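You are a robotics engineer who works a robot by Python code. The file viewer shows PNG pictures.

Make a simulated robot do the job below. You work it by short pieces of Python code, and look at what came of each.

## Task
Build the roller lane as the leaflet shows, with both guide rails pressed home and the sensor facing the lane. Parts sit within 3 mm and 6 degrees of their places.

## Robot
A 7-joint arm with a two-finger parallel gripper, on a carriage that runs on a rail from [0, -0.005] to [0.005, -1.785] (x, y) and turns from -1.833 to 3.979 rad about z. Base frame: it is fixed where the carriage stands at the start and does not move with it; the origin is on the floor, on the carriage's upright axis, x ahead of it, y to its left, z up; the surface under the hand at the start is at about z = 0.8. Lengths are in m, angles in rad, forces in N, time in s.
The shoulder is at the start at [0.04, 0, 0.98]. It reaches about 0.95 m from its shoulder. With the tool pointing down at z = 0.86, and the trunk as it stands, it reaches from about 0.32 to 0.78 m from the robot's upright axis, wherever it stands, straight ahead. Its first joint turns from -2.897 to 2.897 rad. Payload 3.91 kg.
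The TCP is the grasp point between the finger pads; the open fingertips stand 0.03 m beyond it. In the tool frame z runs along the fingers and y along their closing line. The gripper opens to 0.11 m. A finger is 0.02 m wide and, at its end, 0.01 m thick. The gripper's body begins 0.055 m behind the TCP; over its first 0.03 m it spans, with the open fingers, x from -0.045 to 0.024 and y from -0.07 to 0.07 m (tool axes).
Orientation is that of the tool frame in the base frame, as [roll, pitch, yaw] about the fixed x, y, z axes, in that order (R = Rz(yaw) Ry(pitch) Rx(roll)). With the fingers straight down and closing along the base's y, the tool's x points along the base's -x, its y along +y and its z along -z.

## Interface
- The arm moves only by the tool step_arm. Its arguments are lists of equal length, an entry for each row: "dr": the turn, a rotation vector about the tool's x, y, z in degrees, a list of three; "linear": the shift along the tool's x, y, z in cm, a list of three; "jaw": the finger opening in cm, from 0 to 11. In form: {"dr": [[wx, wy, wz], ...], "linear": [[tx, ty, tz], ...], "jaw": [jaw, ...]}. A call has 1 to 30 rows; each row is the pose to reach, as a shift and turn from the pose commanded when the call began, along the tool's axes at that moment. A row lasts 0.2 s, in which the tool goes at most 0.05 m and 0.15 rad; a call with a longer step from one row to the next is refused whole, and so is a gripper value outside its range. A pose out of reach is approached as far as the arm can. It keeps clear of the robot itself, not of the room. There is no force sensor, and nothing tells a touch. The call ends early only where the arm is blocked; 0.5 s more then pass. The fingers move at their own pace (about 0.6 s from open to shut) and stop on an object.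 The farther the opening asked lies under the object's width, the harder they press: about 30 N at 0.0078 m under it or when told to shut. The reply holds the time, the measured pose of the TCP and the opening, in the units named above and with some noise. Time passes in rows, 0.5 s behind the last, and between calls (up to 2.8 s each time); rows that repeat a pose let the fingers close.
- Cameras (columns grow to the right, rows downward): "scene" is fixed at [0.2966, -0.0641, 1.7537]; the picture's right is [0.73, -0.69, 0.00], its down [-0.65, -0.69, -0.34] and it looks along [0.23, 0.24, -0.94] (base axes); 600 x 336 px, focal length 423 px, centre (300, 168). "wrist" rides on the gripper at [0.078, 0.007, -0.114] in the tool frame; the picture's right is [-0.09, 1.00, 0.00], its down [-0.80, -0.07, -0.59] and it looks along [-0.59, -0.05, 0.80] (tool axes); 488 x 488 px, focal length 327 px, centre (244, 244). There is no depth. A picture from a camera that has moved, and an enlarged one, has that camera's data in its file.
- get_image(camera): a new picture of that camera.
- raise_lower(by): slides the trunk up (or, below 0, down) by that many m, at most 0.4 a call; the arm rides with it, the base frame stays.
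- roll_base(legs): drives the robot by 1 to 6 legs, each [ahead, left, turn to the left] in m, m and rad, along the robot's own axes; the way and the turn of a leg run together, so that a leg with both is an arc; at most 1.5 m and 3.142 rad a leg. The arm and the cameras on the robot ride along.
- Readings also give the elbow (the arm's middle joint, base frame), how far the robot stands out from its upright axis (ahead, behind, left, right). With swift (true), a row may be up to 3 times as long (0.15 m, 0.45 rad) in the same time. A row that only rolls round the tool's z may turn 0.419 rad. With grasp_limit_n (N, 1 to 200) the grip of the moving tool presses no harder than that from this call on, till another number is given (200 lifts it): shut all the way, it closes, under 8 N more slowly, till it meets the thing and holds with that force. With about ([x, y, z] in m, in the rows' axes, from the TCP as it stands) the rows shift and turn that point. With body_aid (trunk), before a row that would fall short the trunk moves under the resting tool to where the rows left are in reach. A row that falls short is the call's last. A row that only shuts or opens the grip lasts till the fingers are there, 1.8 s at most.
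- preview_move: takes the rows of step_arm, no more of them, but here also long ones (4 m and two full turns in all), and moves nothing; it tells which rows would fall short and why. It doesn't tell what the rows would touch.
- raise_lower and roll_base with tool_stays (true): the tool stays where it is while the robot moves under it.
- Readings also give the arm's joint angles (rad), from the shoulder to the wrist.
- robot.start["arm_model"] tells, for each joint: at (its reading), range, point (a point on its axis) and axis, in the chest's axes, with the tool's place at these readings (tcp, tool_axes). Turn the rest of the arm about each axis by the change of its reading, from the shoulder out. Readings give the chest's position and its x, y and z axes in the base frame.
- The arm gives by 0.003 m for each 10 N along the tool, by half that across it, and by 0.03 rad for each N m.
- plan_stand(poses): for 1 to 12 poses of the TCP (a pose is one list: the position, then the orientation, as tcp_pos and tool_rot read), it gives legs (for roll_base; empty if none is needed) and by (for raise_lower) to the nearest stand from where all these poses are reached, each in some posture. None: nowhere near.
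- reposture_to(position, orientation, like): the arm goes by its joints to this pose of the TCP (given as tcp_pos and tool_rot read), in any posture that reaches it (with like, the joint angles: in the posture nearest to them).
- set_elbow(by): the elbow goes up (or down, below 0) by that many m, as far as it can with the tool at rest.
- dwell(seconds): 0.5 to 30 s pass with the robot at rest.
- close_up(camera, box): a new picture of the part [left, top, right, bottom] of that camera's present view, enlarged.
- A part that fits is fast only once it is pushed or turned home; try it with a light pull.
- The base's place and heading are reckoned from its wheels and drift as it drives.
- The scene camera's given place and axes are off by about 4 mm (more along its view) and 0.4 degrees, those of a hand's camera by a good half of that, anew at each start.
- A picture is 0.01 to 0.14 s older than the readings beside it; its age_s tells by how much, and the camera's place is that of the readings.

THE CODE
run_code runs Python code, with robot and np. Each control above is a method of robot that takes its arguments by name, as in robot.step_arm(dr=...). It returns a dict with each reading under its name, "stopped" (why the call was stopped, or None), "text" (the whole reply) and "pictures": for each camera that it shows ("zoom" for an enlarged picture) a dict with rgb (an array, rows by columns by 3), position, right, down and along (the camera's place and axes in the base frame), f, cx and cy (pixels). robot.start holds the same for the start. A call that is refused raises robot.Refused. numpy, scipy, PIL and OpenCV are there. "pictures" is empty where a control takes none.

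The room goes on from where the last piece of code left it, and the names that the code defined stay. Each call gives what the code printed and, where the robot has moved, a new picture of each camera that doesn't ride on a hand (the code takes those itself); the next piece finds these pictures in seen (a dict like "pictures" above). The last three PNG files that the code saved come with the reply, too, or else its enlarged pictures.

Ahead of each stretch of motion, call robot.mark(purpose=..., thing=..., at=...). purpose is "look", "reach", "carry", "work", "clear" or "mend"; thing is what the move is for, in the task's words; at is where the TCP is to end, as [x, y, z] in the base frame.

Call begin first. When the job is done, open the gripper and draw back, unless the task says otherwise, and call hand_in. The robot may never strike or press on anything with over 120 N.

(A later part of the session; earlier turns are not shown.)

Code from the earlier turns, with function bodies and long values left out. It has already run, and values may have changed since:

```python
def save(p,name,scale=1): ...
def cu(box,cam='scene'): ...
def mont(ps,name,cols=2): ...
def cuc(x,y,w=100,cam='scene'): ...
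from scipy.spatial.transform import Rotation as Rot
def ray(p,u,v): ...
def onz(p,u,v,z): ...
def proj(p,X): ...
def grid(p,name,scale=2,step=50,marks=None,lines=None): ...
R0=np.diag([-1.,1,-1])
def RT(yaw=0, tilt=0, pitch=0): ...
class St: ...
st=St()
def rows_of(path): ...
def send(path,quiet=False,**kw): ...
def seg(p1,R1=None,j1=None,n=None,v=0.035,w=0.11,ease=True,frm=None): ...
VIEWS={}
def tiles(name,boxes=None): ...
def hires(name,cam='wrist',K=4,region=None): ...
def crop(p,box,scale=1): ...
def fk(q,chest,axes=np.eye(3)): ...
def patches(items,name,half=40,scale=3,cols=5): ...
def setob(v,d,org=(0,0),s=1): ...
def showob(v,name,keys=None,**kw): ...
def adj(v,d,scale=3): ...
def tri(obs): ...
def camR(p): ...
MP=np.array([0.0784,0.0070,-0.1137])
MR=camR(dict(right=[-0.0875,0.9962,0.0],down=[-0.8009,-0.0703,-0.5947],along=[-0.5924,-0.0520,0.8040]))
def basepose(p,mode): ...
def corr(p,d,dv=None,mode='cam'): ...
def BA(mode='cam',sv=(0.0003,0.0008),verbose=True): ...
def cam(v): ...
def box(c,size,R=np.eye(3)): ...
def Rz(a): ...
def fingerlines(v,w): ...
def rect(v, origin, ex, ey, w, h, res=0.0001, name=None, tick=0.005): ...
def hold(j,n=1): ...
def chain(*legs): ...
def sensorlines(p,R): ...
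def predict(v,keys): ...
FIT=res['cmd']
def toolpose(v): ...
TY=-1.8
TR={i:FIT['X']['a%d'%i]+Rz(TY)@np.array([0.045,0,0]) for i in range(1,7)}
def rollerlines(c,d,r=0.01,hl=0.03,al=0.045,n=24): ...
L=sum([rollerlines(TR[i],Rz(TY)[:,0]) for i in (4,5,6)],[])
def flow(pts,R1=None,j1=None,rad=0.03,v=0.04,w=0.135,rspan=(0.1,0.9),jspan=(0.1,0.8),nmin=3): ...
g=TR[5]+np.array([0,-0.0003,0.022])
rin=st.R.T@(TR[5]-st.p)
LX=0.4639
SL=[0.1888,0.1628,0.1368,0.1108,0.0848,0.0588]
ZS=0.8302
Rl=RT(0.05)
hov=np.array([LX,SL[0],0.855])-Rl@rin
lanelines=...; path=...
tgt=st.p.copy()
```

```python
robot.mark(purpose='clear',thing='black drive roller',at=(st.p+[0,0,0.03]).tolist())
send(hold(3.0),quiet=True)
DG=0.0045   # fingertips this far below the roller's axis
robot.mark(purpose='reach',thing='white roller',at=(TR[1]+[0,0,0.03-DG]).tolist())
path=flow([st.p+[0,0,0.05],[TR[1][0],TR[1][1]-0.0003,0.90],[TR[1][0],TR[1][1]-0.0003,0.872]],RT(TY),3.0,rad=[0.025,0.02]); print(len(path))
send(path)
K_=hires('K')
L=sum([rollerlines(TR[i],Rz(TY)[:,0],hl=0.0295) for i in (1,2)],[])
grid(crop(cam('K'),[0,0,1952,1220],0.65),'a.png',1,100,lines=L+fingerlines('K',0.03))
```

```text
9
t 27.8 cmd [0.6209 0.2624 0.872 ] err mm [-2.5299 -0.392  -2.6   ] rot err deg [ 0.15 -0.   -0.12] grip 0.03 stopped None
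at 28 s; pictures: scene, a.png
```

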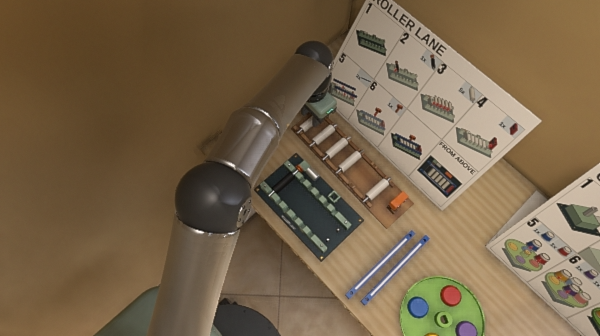

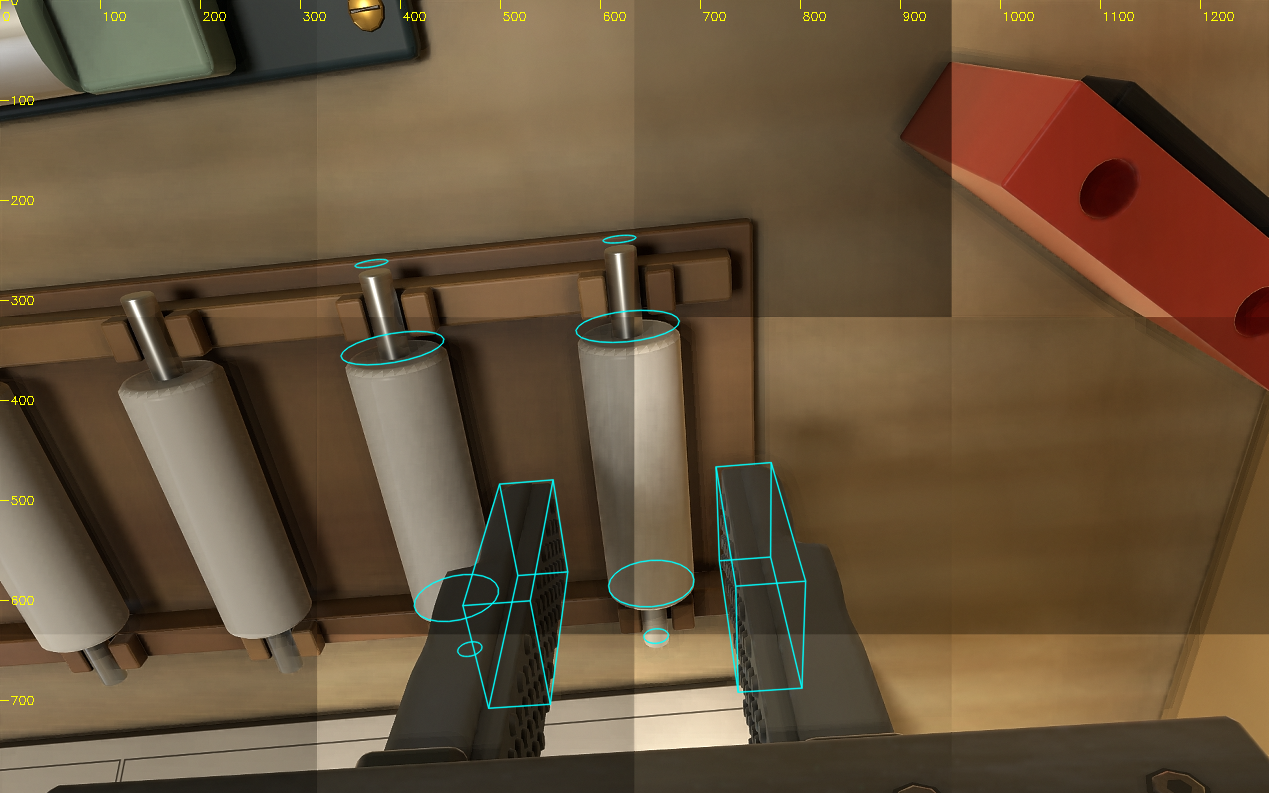

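```python
K2=hires('K2')
def camtcp(p):
    R=camR(p)@MR.T; return p['position']-R@MP,R
for v in list('ABCDEFGHIJK')+['K2']:
    p=VIEWS[v]; t,R=camtcp(p)
    print(v,'reading',((p['meas'][0]-p['cmd'][0])*1000).round(1),np.degrees(Rot.from_matrix(p['meas'][1]@p['cmd'][1].T).as_rotvec()).round(2),'cam',((t-p['cmd'][0])*1000).round(1),np.degrees(Rot.from_matrix(R@p['cmd'][1].T).as_rotvec()).round(2))
L=sum([rollerlines(TR[i],Rz(TY)[:,0],hl=0.0295) for i in (1,2)],[])
mont([grid(crop(cam(v),[500,300,1150,1050]),None,1,100,lines=L) for v in ('K','K2')],'a.png')
print(st.out['text'])
```

```text
A reading [-0.1 -0.1 -1.6] [-0.13  0.07 -0.1 ] cam [-0.6  1.4 -0.5] [-0.27  0.03 -0.15]
B reading [ 0.   1.1 -0.1] [-0.03 -0.21 -0.08] cam [-0.9  0.6  0.3] [-0.15 -0.24 -0.  ]
C reading [-0.4 -0.2 -0.5] [-0.12  0.24  0.23] cam [-0.4 -0.  -0.9] [-0.05  0.27  0.25]
D reading [-1.1  0.2 -2.2] [-0.06 -0.23  0.12] cam [-0.6  1.  -0.7] [-0.1  -0.19  0.14]
E reading [-0.8  0.1 -2.2] [-0.23 -0.03 -0.05] cam [-1.6  2.2 -1.8] [-0.12  0.08  0.01]
F reading [ 0.2  0.4 -0.7] [-0.23 -0.03  0.07] cam [-0.5  1.   1. ] [-0.06 -0.03 -0.02]
G reading [-0.3  0.8 -0.9] [-0.16 -0.22  0.1 ] cam [-0.6  0.6 -0. ] [-0.07 -0.21  0.16]
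H reading [ 0.3  0.9 -0.1] [-0.04 -0.34  0.1 ] cam [-0.6 -0.6 -0.1] [-0.03 -0.24  0.08]
I reading [-0.8 -0.1 -1. ] [-0.09  0.06 -0.14] cam [-1.8  0.2 -1.4] [-0.05  0.15 -0.2 ]
J reading [ 1.4 -0.5 -0.3] [-0.09 -0.06 -0.14] cam [0.6 0.5 0.8] [-0.14  0.07 -0.15]
K reading [-2.5 -0.4 -2.6] [ 0.15 -0.   -0.12] cam [-2.1 -0.6 -1.3] [ 0.15  0.03 -0.06]
K2 reading [-2.5 -0.4 -2.6] [ 0.15 -0.   -0.12] cam [-2.1 -0.6 -1.3] [ 0.15  0.03 -0.06]
time_s: 27.8
tcp_pos: [0.6184, 0.262, 0.8694]
tool_rot: [3.139, 0.0, 3.108]
grip_width: 0.03
joint angles: [-0.464, 0.81, -0.068, 1.26, 0.059, 1.073, 0.421]
elbow: [0.3113, 0.1328, 1.2163]
joints allow a turn about the tool's z of: [2.967, -3.84]
trunk travel left (down, up): [-0.425, 0.165]
robot x, y, heading: [0.0011, -0.0004, 0.004]
stands out: [0.673, 0.209, 0.319, 1.995]
chest position: [-0.0001, -0.0005, 0.9785]
chest axes: [[1.0, 0.0, 0.0], [0.0, 1.0, 0.0], [0.0, 0.0, 1.0]]
at 28 s; pictures: a.png
```

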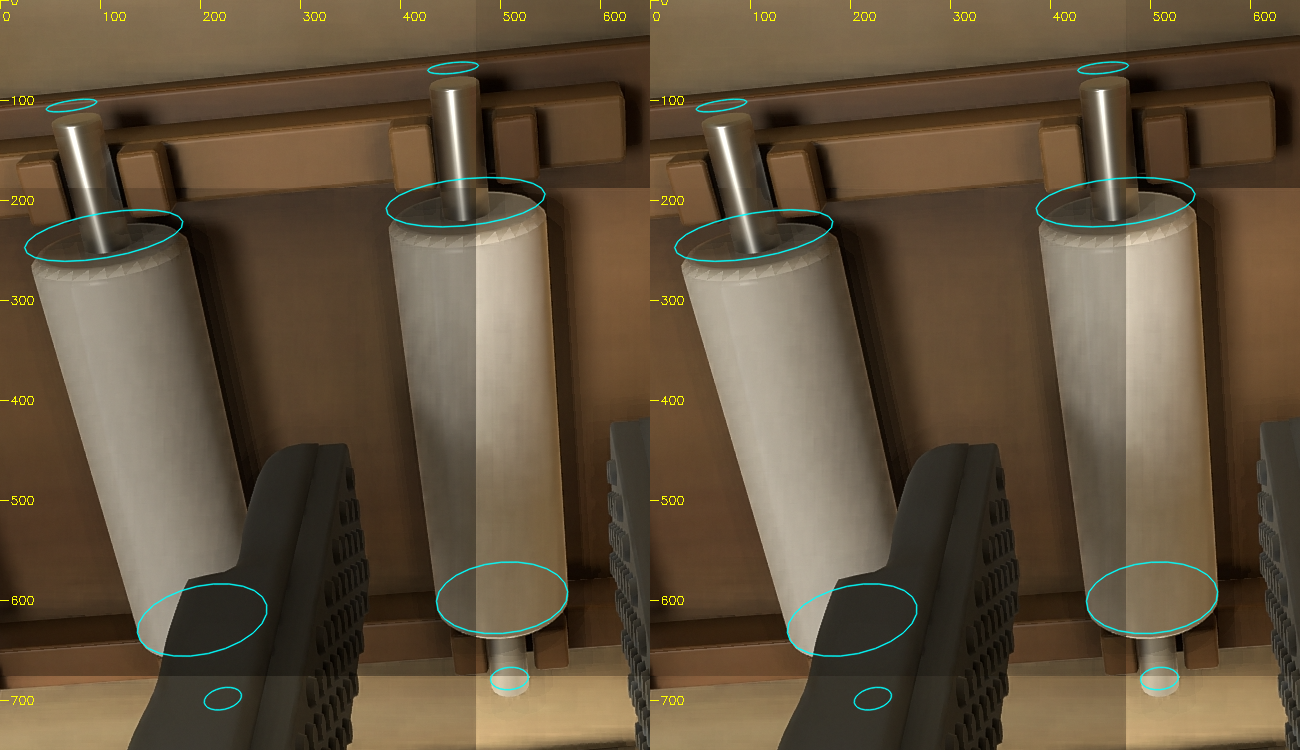

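```python
g=TR[1]+np.array([0.0009,-0.0001,0.03-DG+0.0003])
robot.mark(purpose='reach',thing='white roller',at=g.tolist())
send(seg(g,n=3))
send(hold(1.3),grasp_limit_n=25)
L_=hires('L',region=[122,0,366,305])
def inhand(v):
    # the view's camera in the tool frame
    p=dict(VIEWS[v]); p['cmd']=(np.zeros(3),np.eye(3)); return corr(p,FIT['m'],None,'cmd')
def rl_tool(c,d=(1,0,0),hl=0.0293): return rollerlines(np.array(c,float),d,hl=hl)
rin=np.array([0,0.0003,0.03-DG])
grid(crop(inhand('L'),[700,350,1300,1200]),'a.png',2,100,lines=rl_tool(rin))
```

```text
t 28.7 cmd [0.6218 0.2626 0.8434] err mm [-1.7299  0.608  -1.4403] rot err deg [ 0.15 -0.   -0.12] grip 0.03 stopped None
t 30.0 cmd [0.6218 0.2626 0.8434] err mm [-1.3299  0.408  -1.4403] rot err deg [ 0.15 -0.06 -0.12] grip 0.0188 stopped None
at 30 s; pictures: scene, a.png
```

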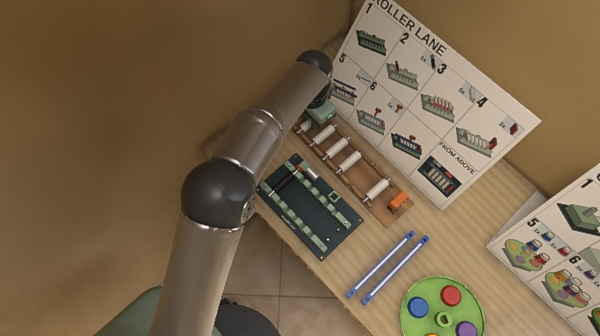

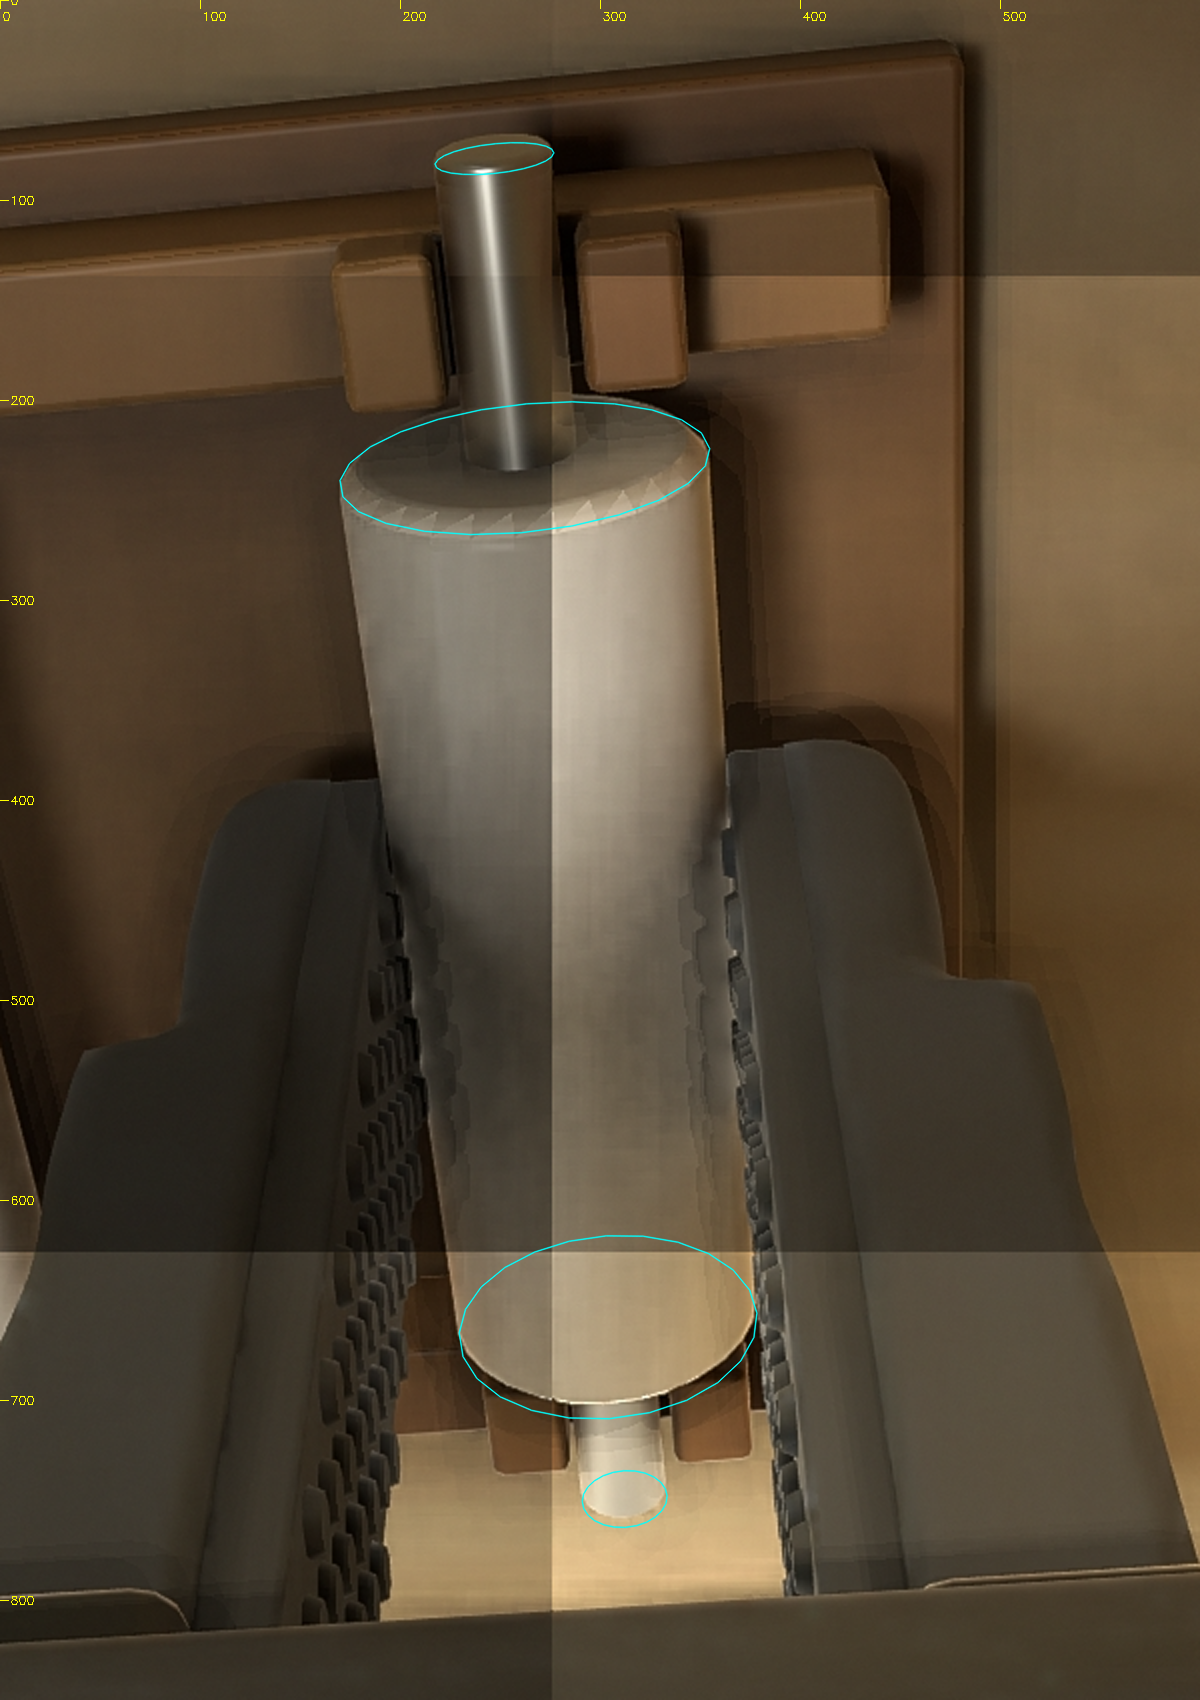

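```python
rin=np.array([0.0004,0.0003,0.0257])
Rt=RT(0.05,33)
def carry_roller(k,name,bias=(0,0,0)):
    hov=np.array([LX,SL[k],0.8535])+np.array(bias)-Rt@rin
    path=flow([st.p+[0,0,0.06],[hov[0],hov[1],0.902],hov],Rt,rad=[0.03,0.015],rspan=(0.2,0.8))
    pv=robot.preview_move(**rows_of(path))['text']; print(len(path),pv)
    if 'every row is in reach' not in pv: return
    robot.mark(purpose='carry',thing='white roller',at=(np.array([LX,SL[k],ZS+0.001])-Rt@rin).tolist())
    send(path)
    hires(name)
    grid(crop(cam(name),[400,100,1600,1200]),'b.png',1,100,lines=rollerlines(st.p+st.R@rin,st.R[:,0],hl=0.0293)+lanelines()+rollerlines(np.array([LX,SL[k-1],ZS]),[1,0,0],hl=0.0293))
carry_roller(1,'M')
print(st.out['joint angles'])
```

```text
10 every row is in reach
t 32.5 cmd [0.4643 0.1486 0.8749] err mm [-1.5124 -0.4515 -0.7904] rot err deg [ 0.09  0.17 -0.08] grip 0.0188 stopped None
[0.171, 0.415, 0.302, 2.112, 0.737, 0.71, -0.483]
at 32 s; pictures: scene, b.png
```

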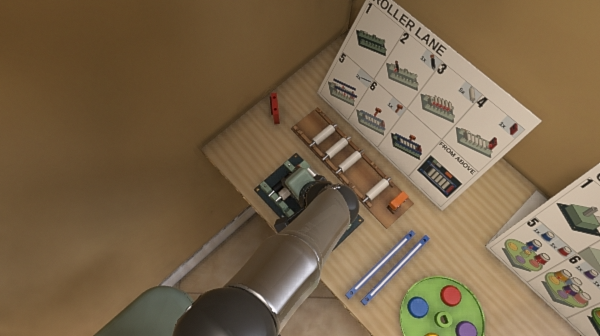

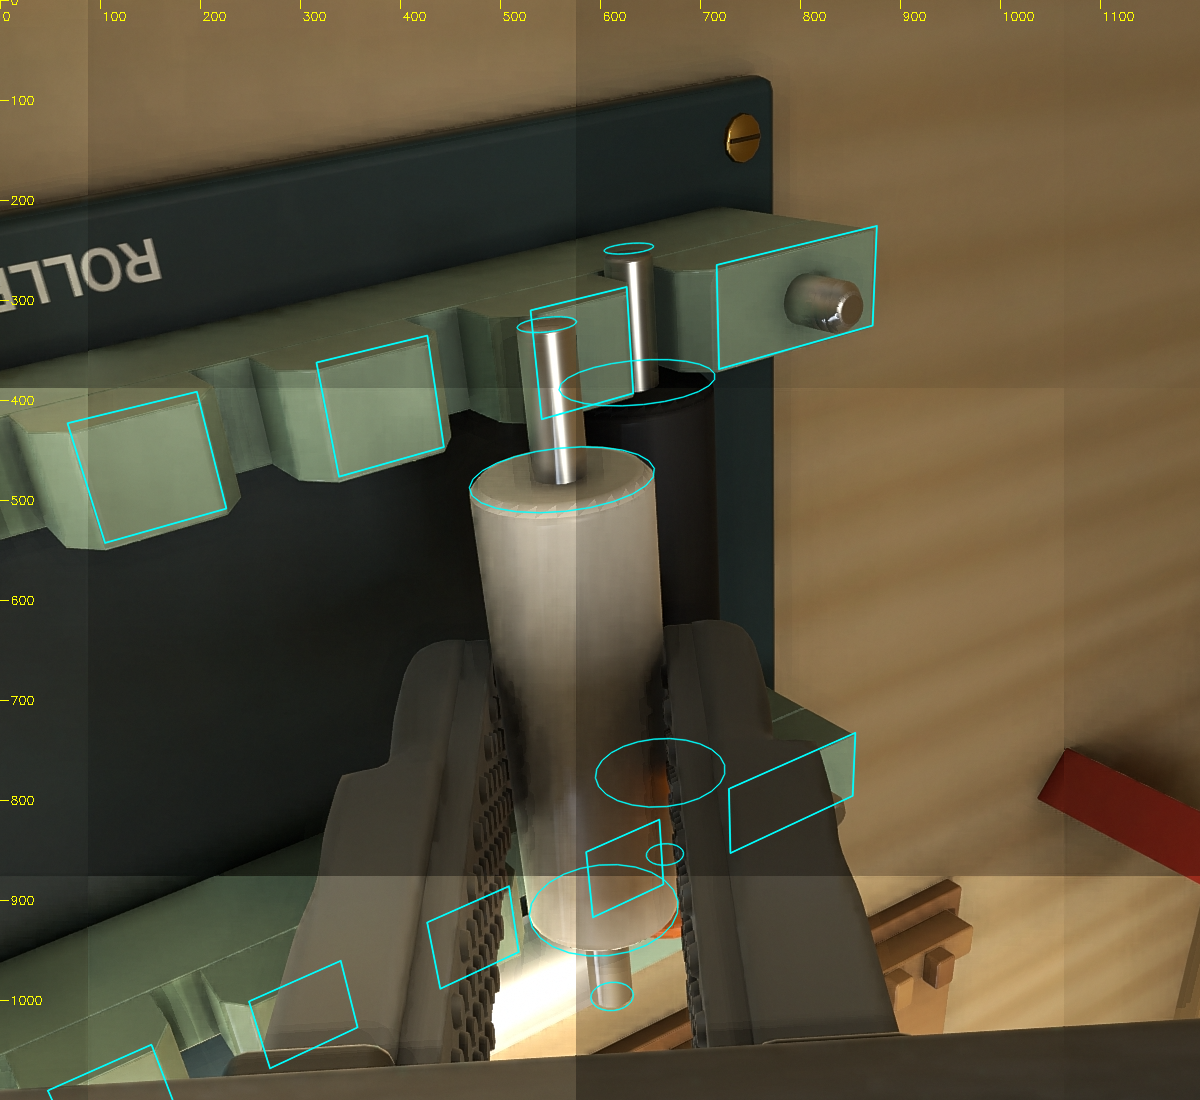

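```python
def lower_roller(k,name,dx=0,dy=0,h=0.0012):
    tgt=st.p.copy(); tgt[2]=ZS+h-(Rt@rin)[2]; tgt[0]+=dx; tgt[1]+=dy
    robot.mark(purpose='carry',thing='white roller',at=tgt.tolist())
    mid=st.p.copy(); mid[:2]=tgt[:2]; mid[2]-=0.004
    send(chain(dict(p1=mid,n=1),dict(p1=tgt,n=3)))
    hires(name,region=[122,0,366,305])
    grid(crop(cam(name),[400,200,1600,1200]),'b.png',1,100,lines=rollerlines(st.p+st.R@rin,st.R[:,0],hl=0.0293)+lanelines())
lower_roller(1,'N',dx=-0.0001)
```

```text
t 33.6 cmd [0.4642 0.1486 0.8528] err mm [ 0.2876  1.0485 -1.6904] rot err deg [-0.02  0.17 -0.07] grip 0.0188 stopped None
at 34 s; pictures: scene, b.png
```

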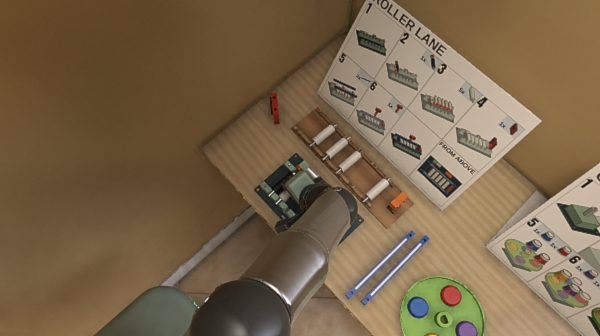

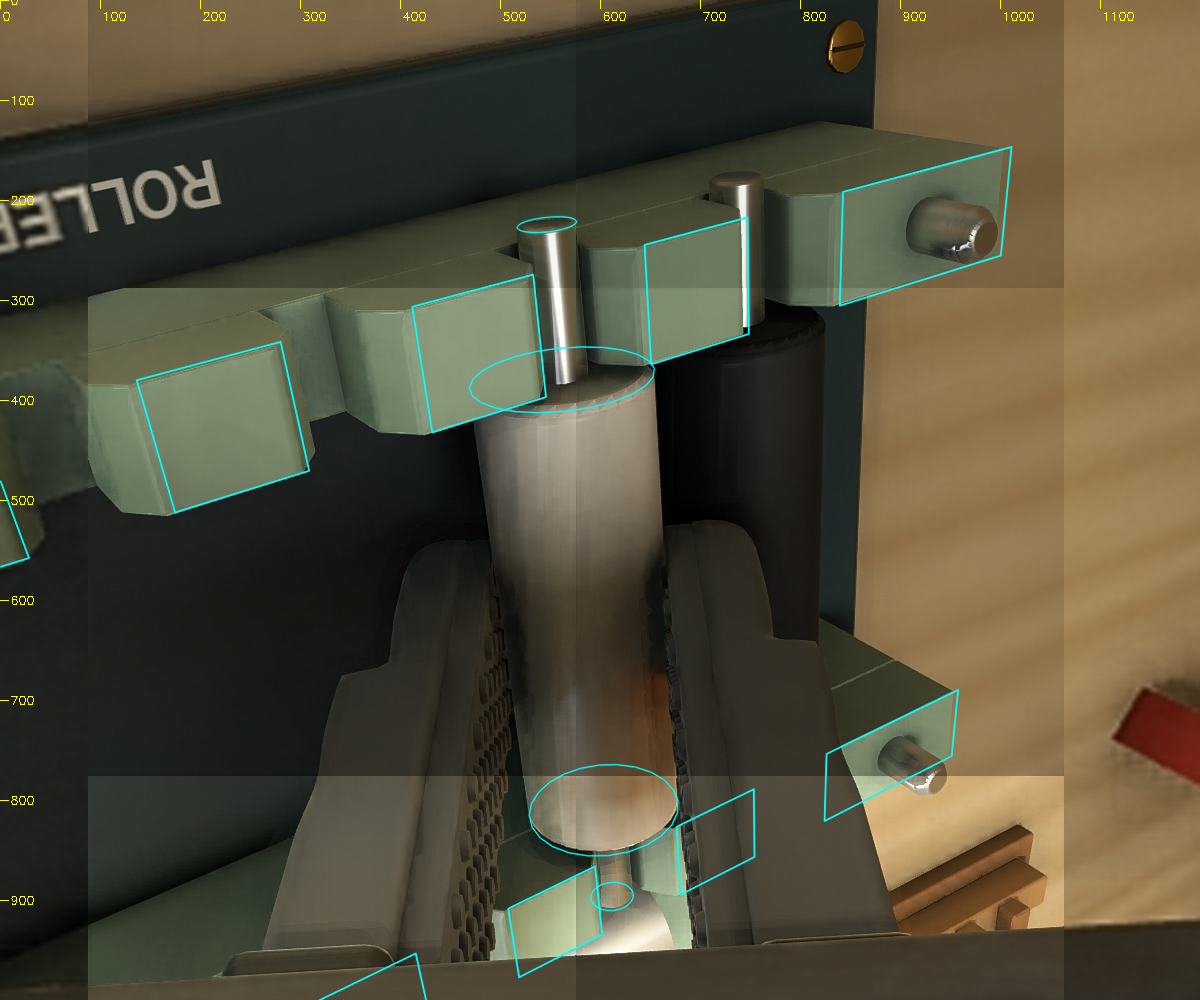

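```python
def next_roller(i,name,bias=(0.0004,-0.0002,0.0003)):
    robot.mark(purpose='clear',thing='white roller',at=(st.p-0.05*st.R[:,2]).tolist())
    send(hold(2.6),quiet=True)
    g=TR[i]+np.array([0,0,0.03-DG])+np.array(bias)
    robot.mark(purpose='reach',thing='white roller',at=g.tolist())
    path=flow([st.p-0.055*st.R[:,2],[g[0],g[1],0.905],g],RT(TY),3.0,rad=[0.02,0.025],rspan=(0.18,0.72),jspan=(0.2,0.6))
    pv=robot.preview_move(**rows_of(path))['text']; print(len(path),pv)
    if 'every row is in reach' not in pv: return
    send(path)
    hires(name+'0',region=[122,61,366,305])
    grid(crop(inhand(name+'0'),[700,350,1300,1200]),'a.png',1,100,lines=rl_tool([0,0.0003,0.0257]))
next_roller(2,'O')
sc_=cu([262,150,352,240]); save(sc_,'b.png',2)
```

```text
10 every row is in reach
t 36.5 cmd [0.62   0.2163 0.8434] err mm [-0.198   0.646  -1.2367] rot err deg [-0.26 -0.05  0.16] grip 0.0303 stopped None
at 36 s; pictures: scene, a.png, b.png
```

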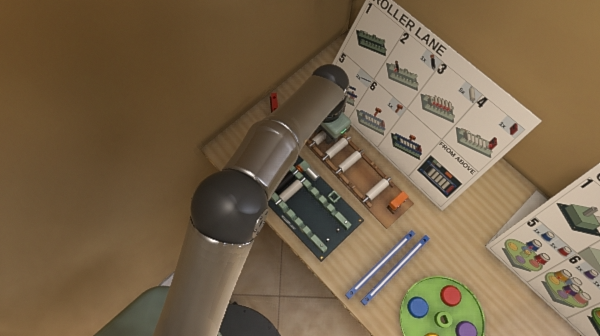

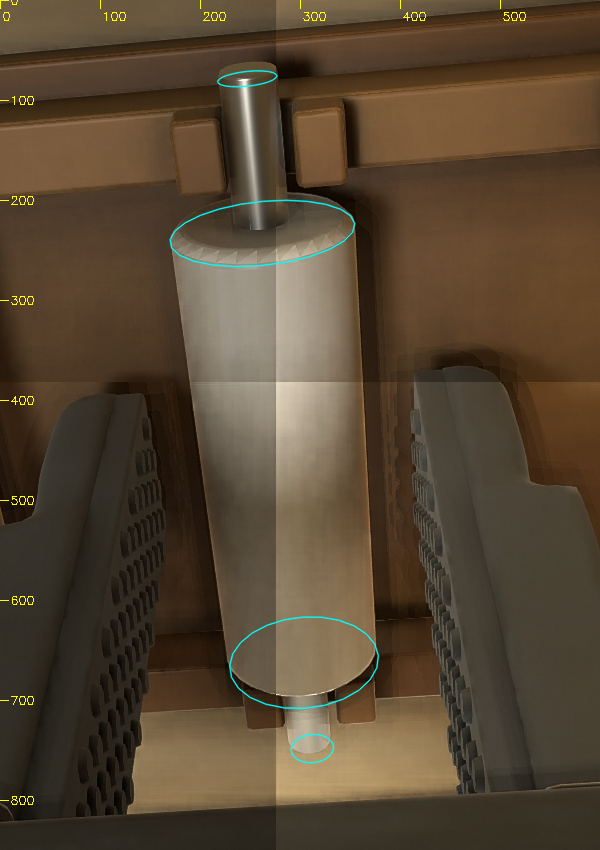

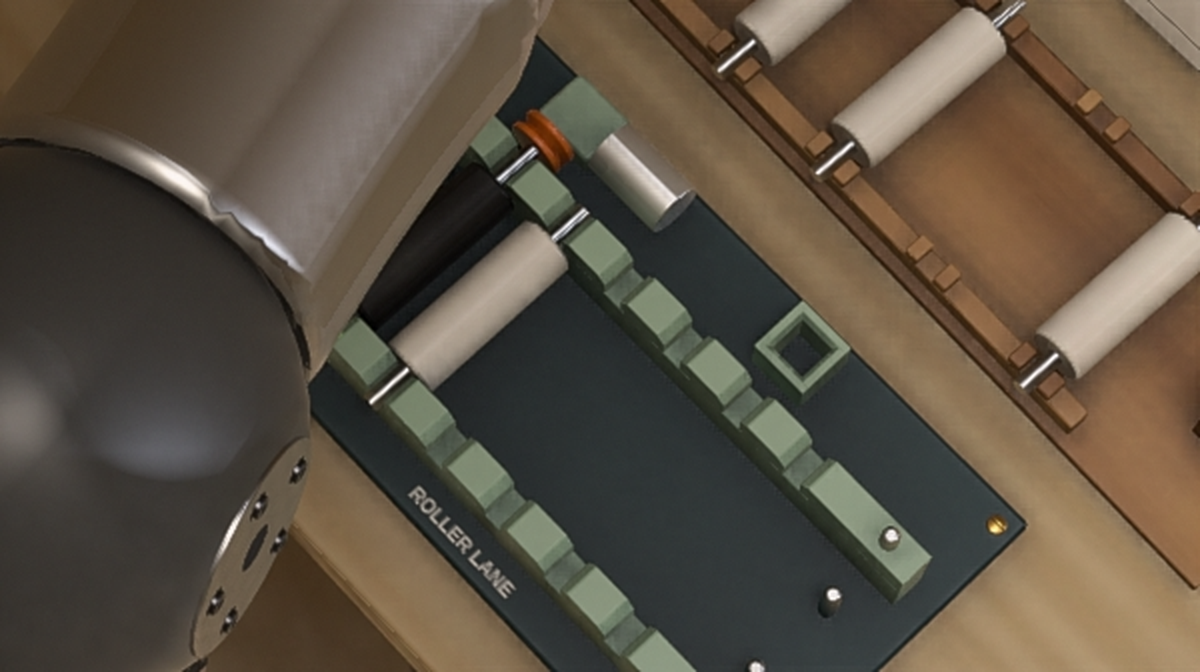

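```python
def rin_from(dn,df,v,base=(0,0.0003,0.0257)):
    c=inhand(v); b=np.array(base,float)
    f=lambda q: np.array([proj(c,q+[0.045,0,0])[1],proj(c,q+[-0.045,0,-0.003])[1]])
    Jm=np.stack([(f(b+[1e-4,0,0])-f(b))/1e-4,(f(b+[0,0,1e-4])-f(b))/1e-4],1)
    d=np.linalg.solve(Jm,[dn,df]); return b+[d[0],0,d[1]]
rin=rin_from(-8.5,-10,'O0'); print(rin)
send(hold(1.3),grasp_limit_n=25)
if st.out['grip_width']>0.016: carry_roller(2,'O1')
```

```text
[0.0004 0.0003 0.0273]
t 37.9 cmd [0.62   0.2163 0.8434] err mm [-0.698   0.946  -1.4367] rot err deg [-0.27 -0.11  0.28] grip 0.0192 stopped None
10 every row is in reach
t 40.3 cmd [0.4643 0.1217 0.8762] err mm [-0.2496 -0.3874 -1.3211] rot err deg [-0.19 -0.    0.1 ] grip 0.0192 stopped None
at 40 s; pictures: scene, b.png
```

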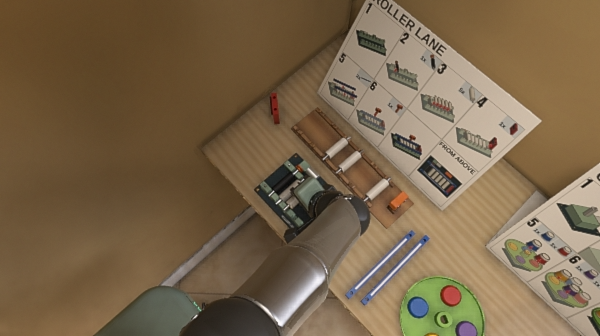

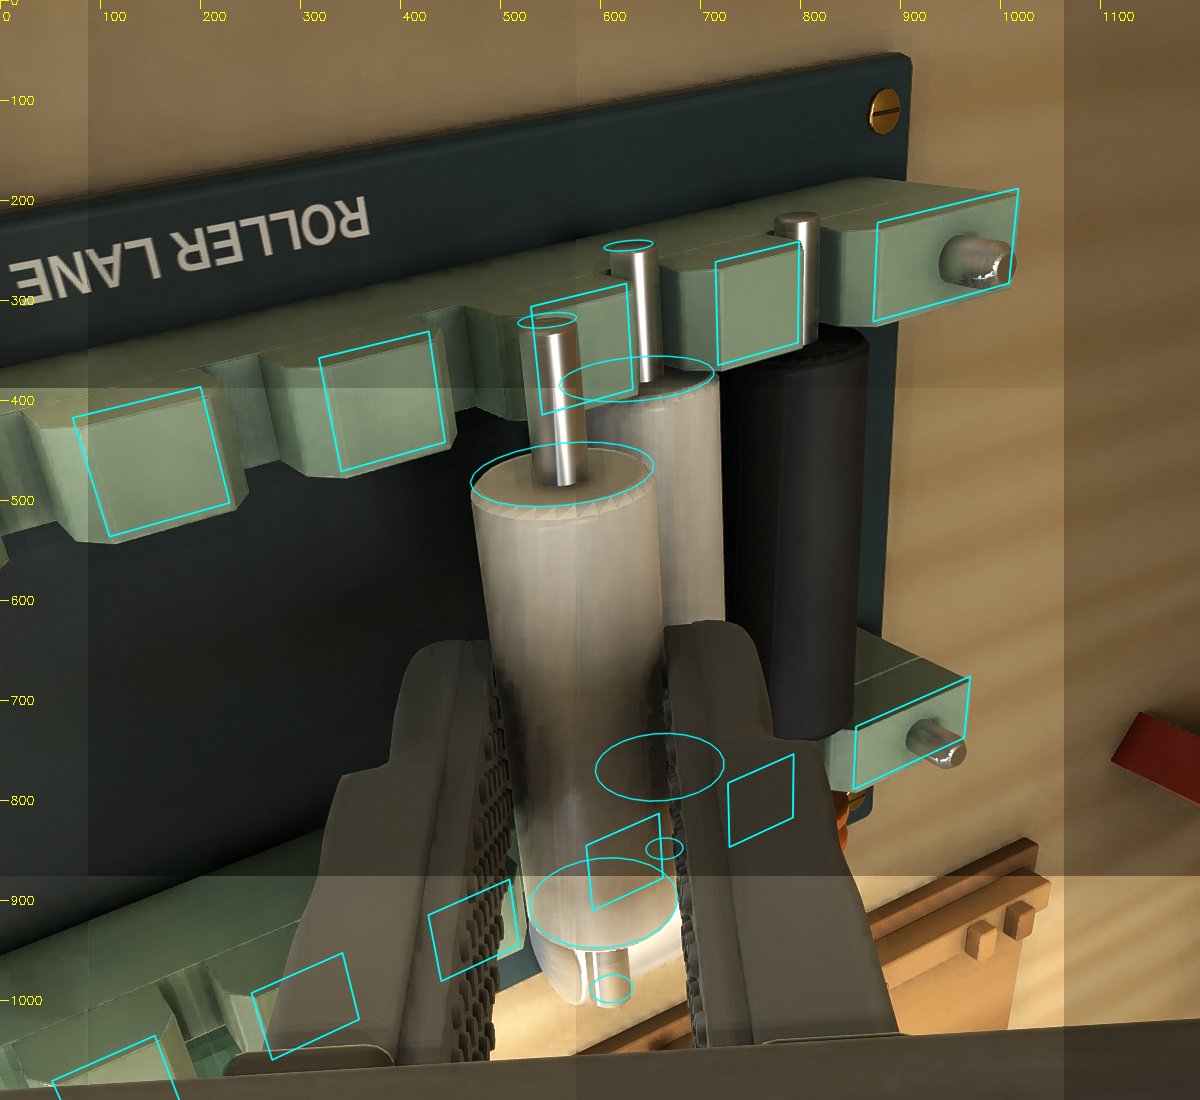

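```python
rin=rin_from(6,5,'O1',rin); print(rin)
lower_roller(2,'O2',dx=-0.0003,h=0.001)
```

```text
[-0.      0.0003  0.0267]
t 41.3 cmd [0.464  0.1217 0.8535] err mm [ 0.1504  0.6126 -1.3649] rot err deg [-0.19 -0.11  0.1 ] grip 0.0192 stopped None
at 41 s; pictures: scene, b.png
```

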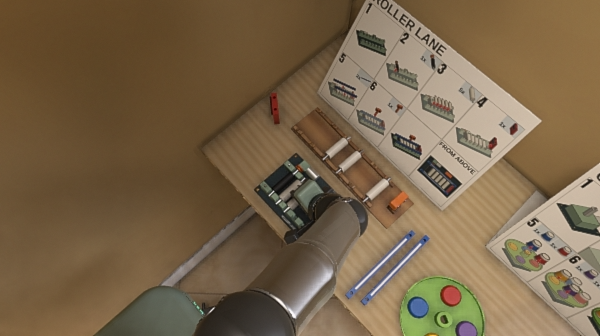

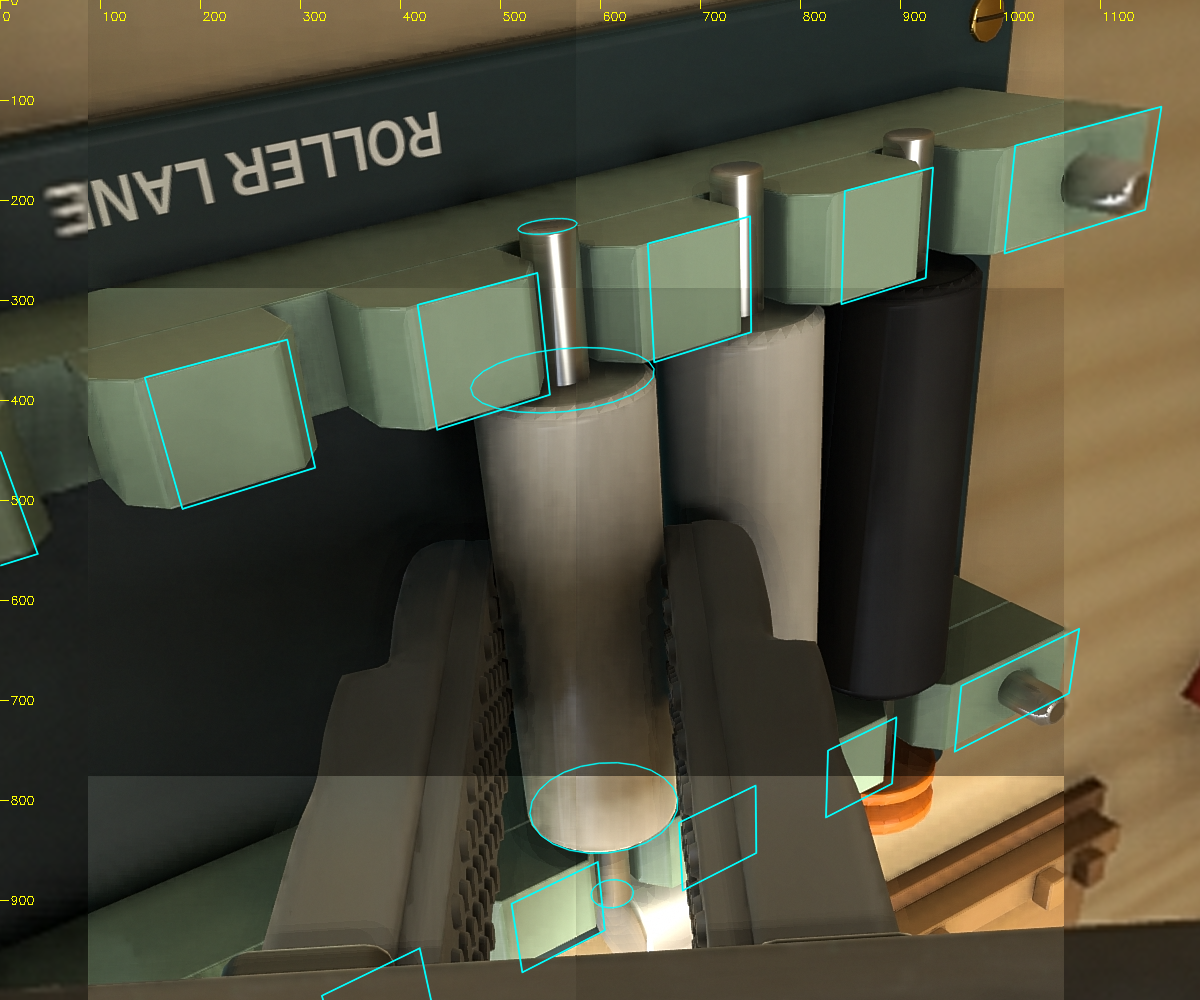

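```python
def next_roller(i,name,bias=(0.0002,-0.0002,-0.0002)):
    robot.mark(purpose='clear',thing='white roller',at=(st.p-0.05*st.R[:,2]).tolist())
    send(hold(2.6),quiet=True)
    g=TR[i]+np.array([0,0,0.03-DG])+np.array(bias)
    robot.mark(purpose='reach',thing='white roller',at=g.tolist())
    path=flow([st.p-0.055*st.R[:,2],[g[0],g[1],0.905],g],RT(TY),3.0,rad=[0.02,0.025],rspan=(0.18,0.72),jspan=(0.2,0.6))
    pv=robot.preview_move(**rows_of(path))['text']; print(len(path),pv)
    if 'every row is in reach' not in pv: return
    o=send(path)
    if o['stopped'] or np.abs(st.mp-st.p).max()>0.0035: return
    send(hold(1.3),grasp_limit_n=25)
    hires(name,region=[122,61,366,305])
    grid(crop(inhand(name),[700,350,1300,1200]),'a.png',1,100,lines=rl_tool([0,0.0003,0.0257]))
next_roller(3,'P0')
```

```text
10 every row is in reach
t 44.4 cmd [0.6184 0.1702 0.8429] err mm [-0.1597  0.6886  0.0561] rot err deg [-0.09  0.    0.16] grip 0.031 stopped None
t 45.0 cmd [0.6184 0.1702 0.8429] err mm [-0.1597  0.8886 -0.0439] rot err deg [-0.09  0.    0.16] grip 0.0186 stopped None
at 45 s; pictures: scene, a.png
```

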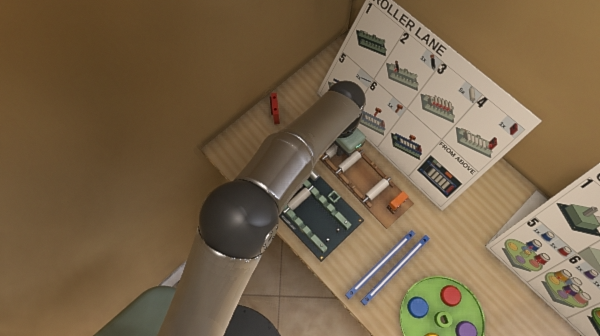

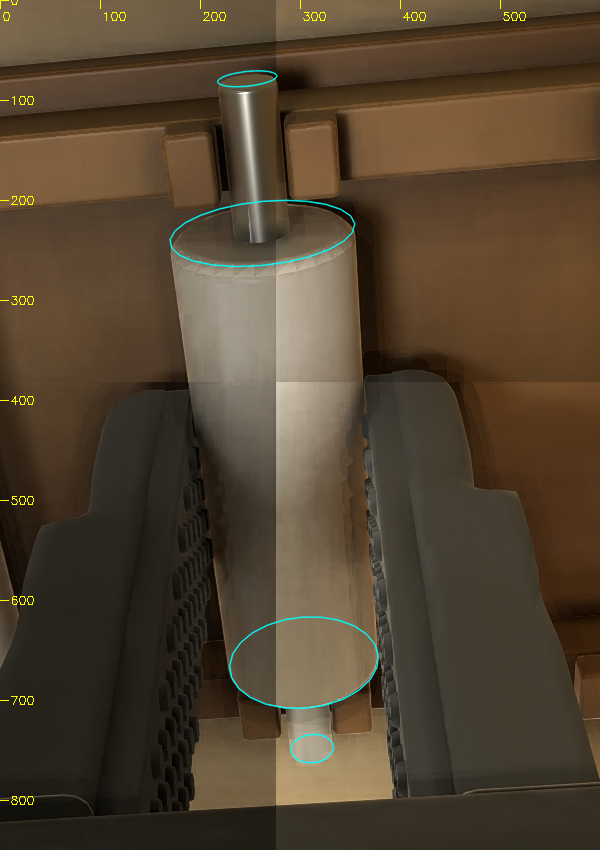

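```python
rin=rin_from(4.5,0.5,'P0'); print(rin)
carry_roller(3,'P1',bias=(-0.0001,-0.0002,0))
```

```text
[-0.0006  0.0003  0.0262]
9 every row is in reach
t 47.2 cmd [0.4633 0.0961 0.8753] err mm [-0.7602  0.1252 -2.1153] rot err deg [-0.14  0.11 -0.08] grip 0.0187 stopped None
at 47 s; pictures: scene, b.png
```

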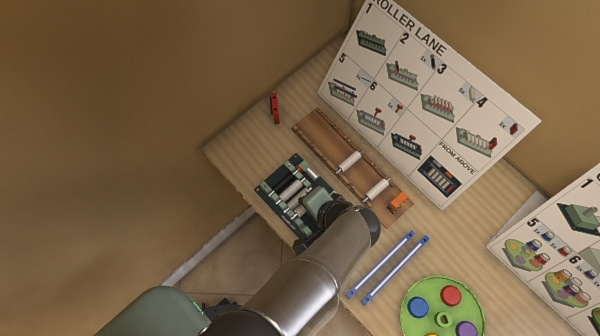

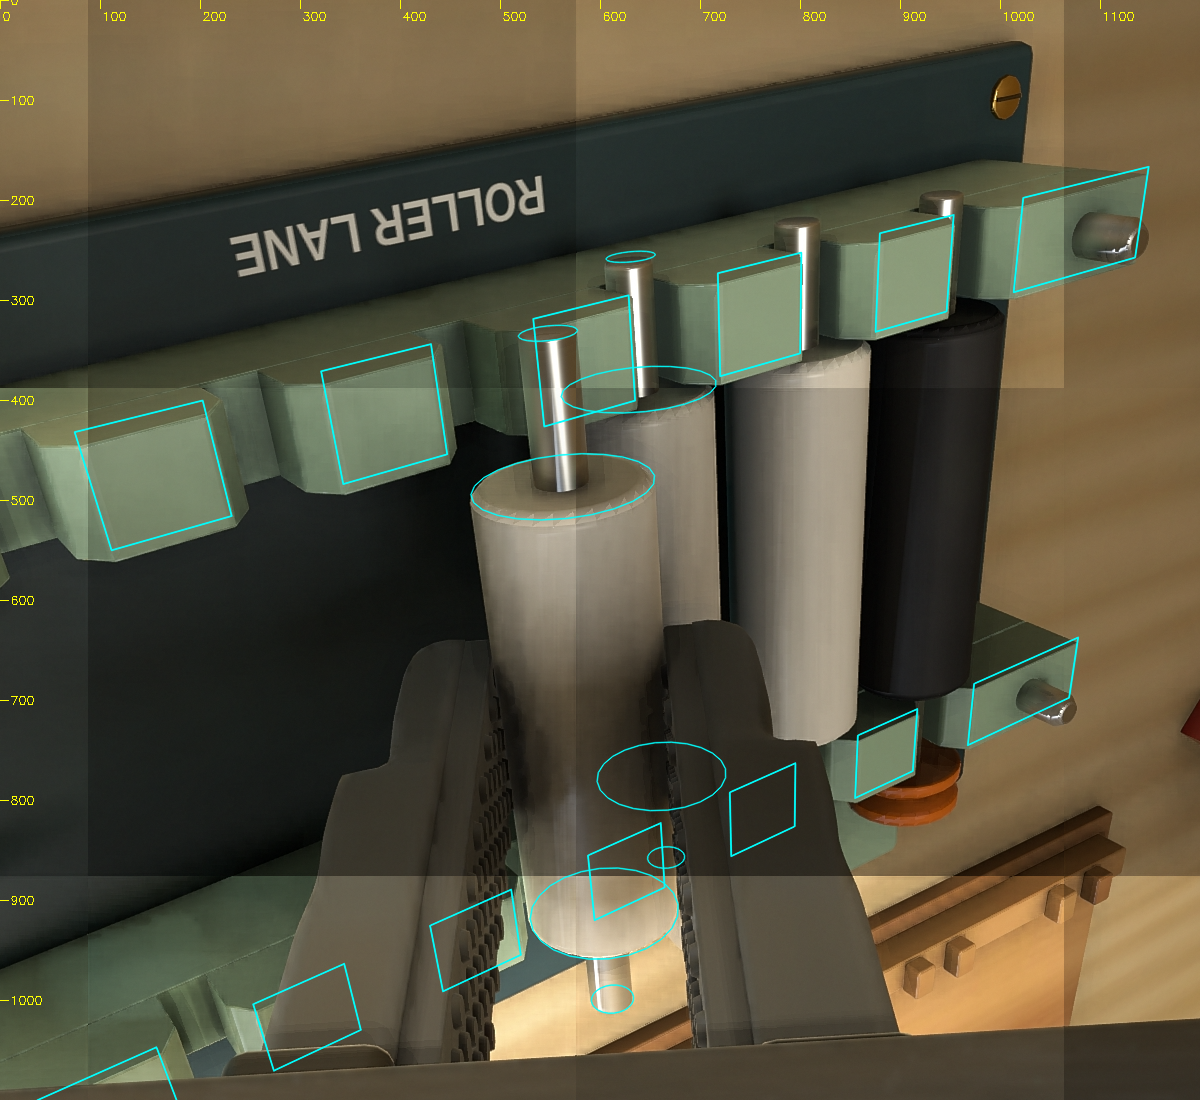

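```python
lower_roller(3,'P2',dx=0.0003,h=0.001)
```

```text
t 48.4 cmd [0.4636 0.0961 0.853 ] err mm [-1.8602  0.3252 -0.2153] rot err deg [-0.25  0.06 -0.08] grip 0.0187 stopped None
at 48 s; pictures: scene, b.png
```

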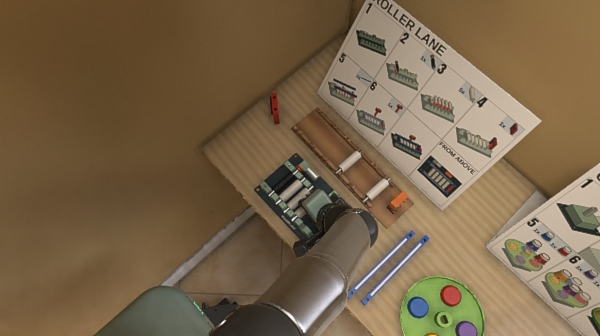

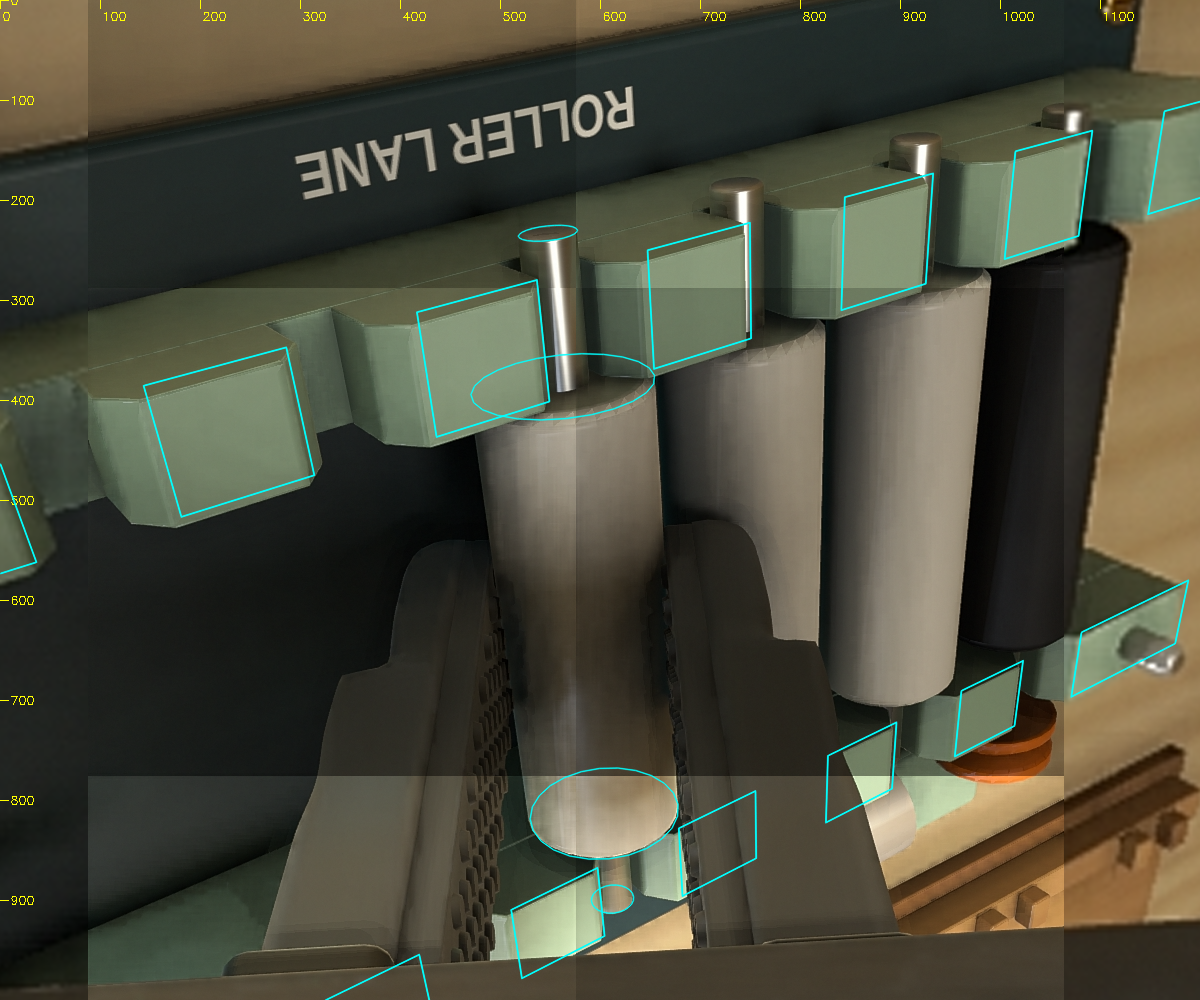

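```python
next_roller(4,'Q0')
```

```text
10 every row is in reach
t 51.4 cmd [0.6169 0.1242 0.8429] err mm [ 0.1895 -1.2718  0.6599] rot err deg [ 0.03 -0.06  0.16] grip 0.031 stopped None
t 52.1 cmd [0.6169 0.1242 0.8429] err mm [ 0.1895 -1.2718  0.3599] rot err deg [ 0.03 -0.06  0.16] grip 0.0186 stopped None
at 52 s; pictures: scene, a.png
```

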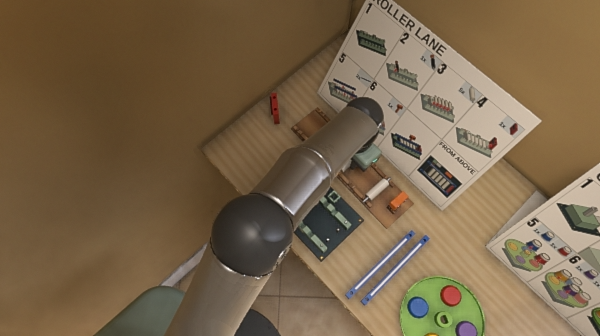

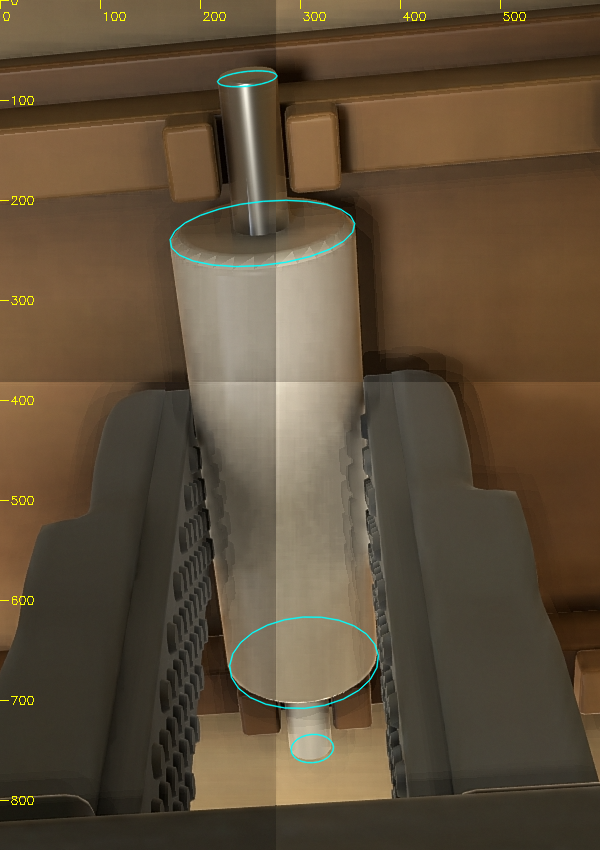

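```python
rin=rin_from(-3,-3.5,'Q0'); print(rin)
carry_roller(4,'Q1',bias=(0.0003,-0.0002,0))
```

```text
[0.0002 0.0003 0.0263]
9 every row is in reach
t 54.4 cmd [0.4644 0.0701 0.8754] err mm [-0.3687 -0.0508  0.5468] rot err deg [-0.25  0.17  0.04] grip 0.0186 stopped None
at 54 s; pictures: scene, b.png
```

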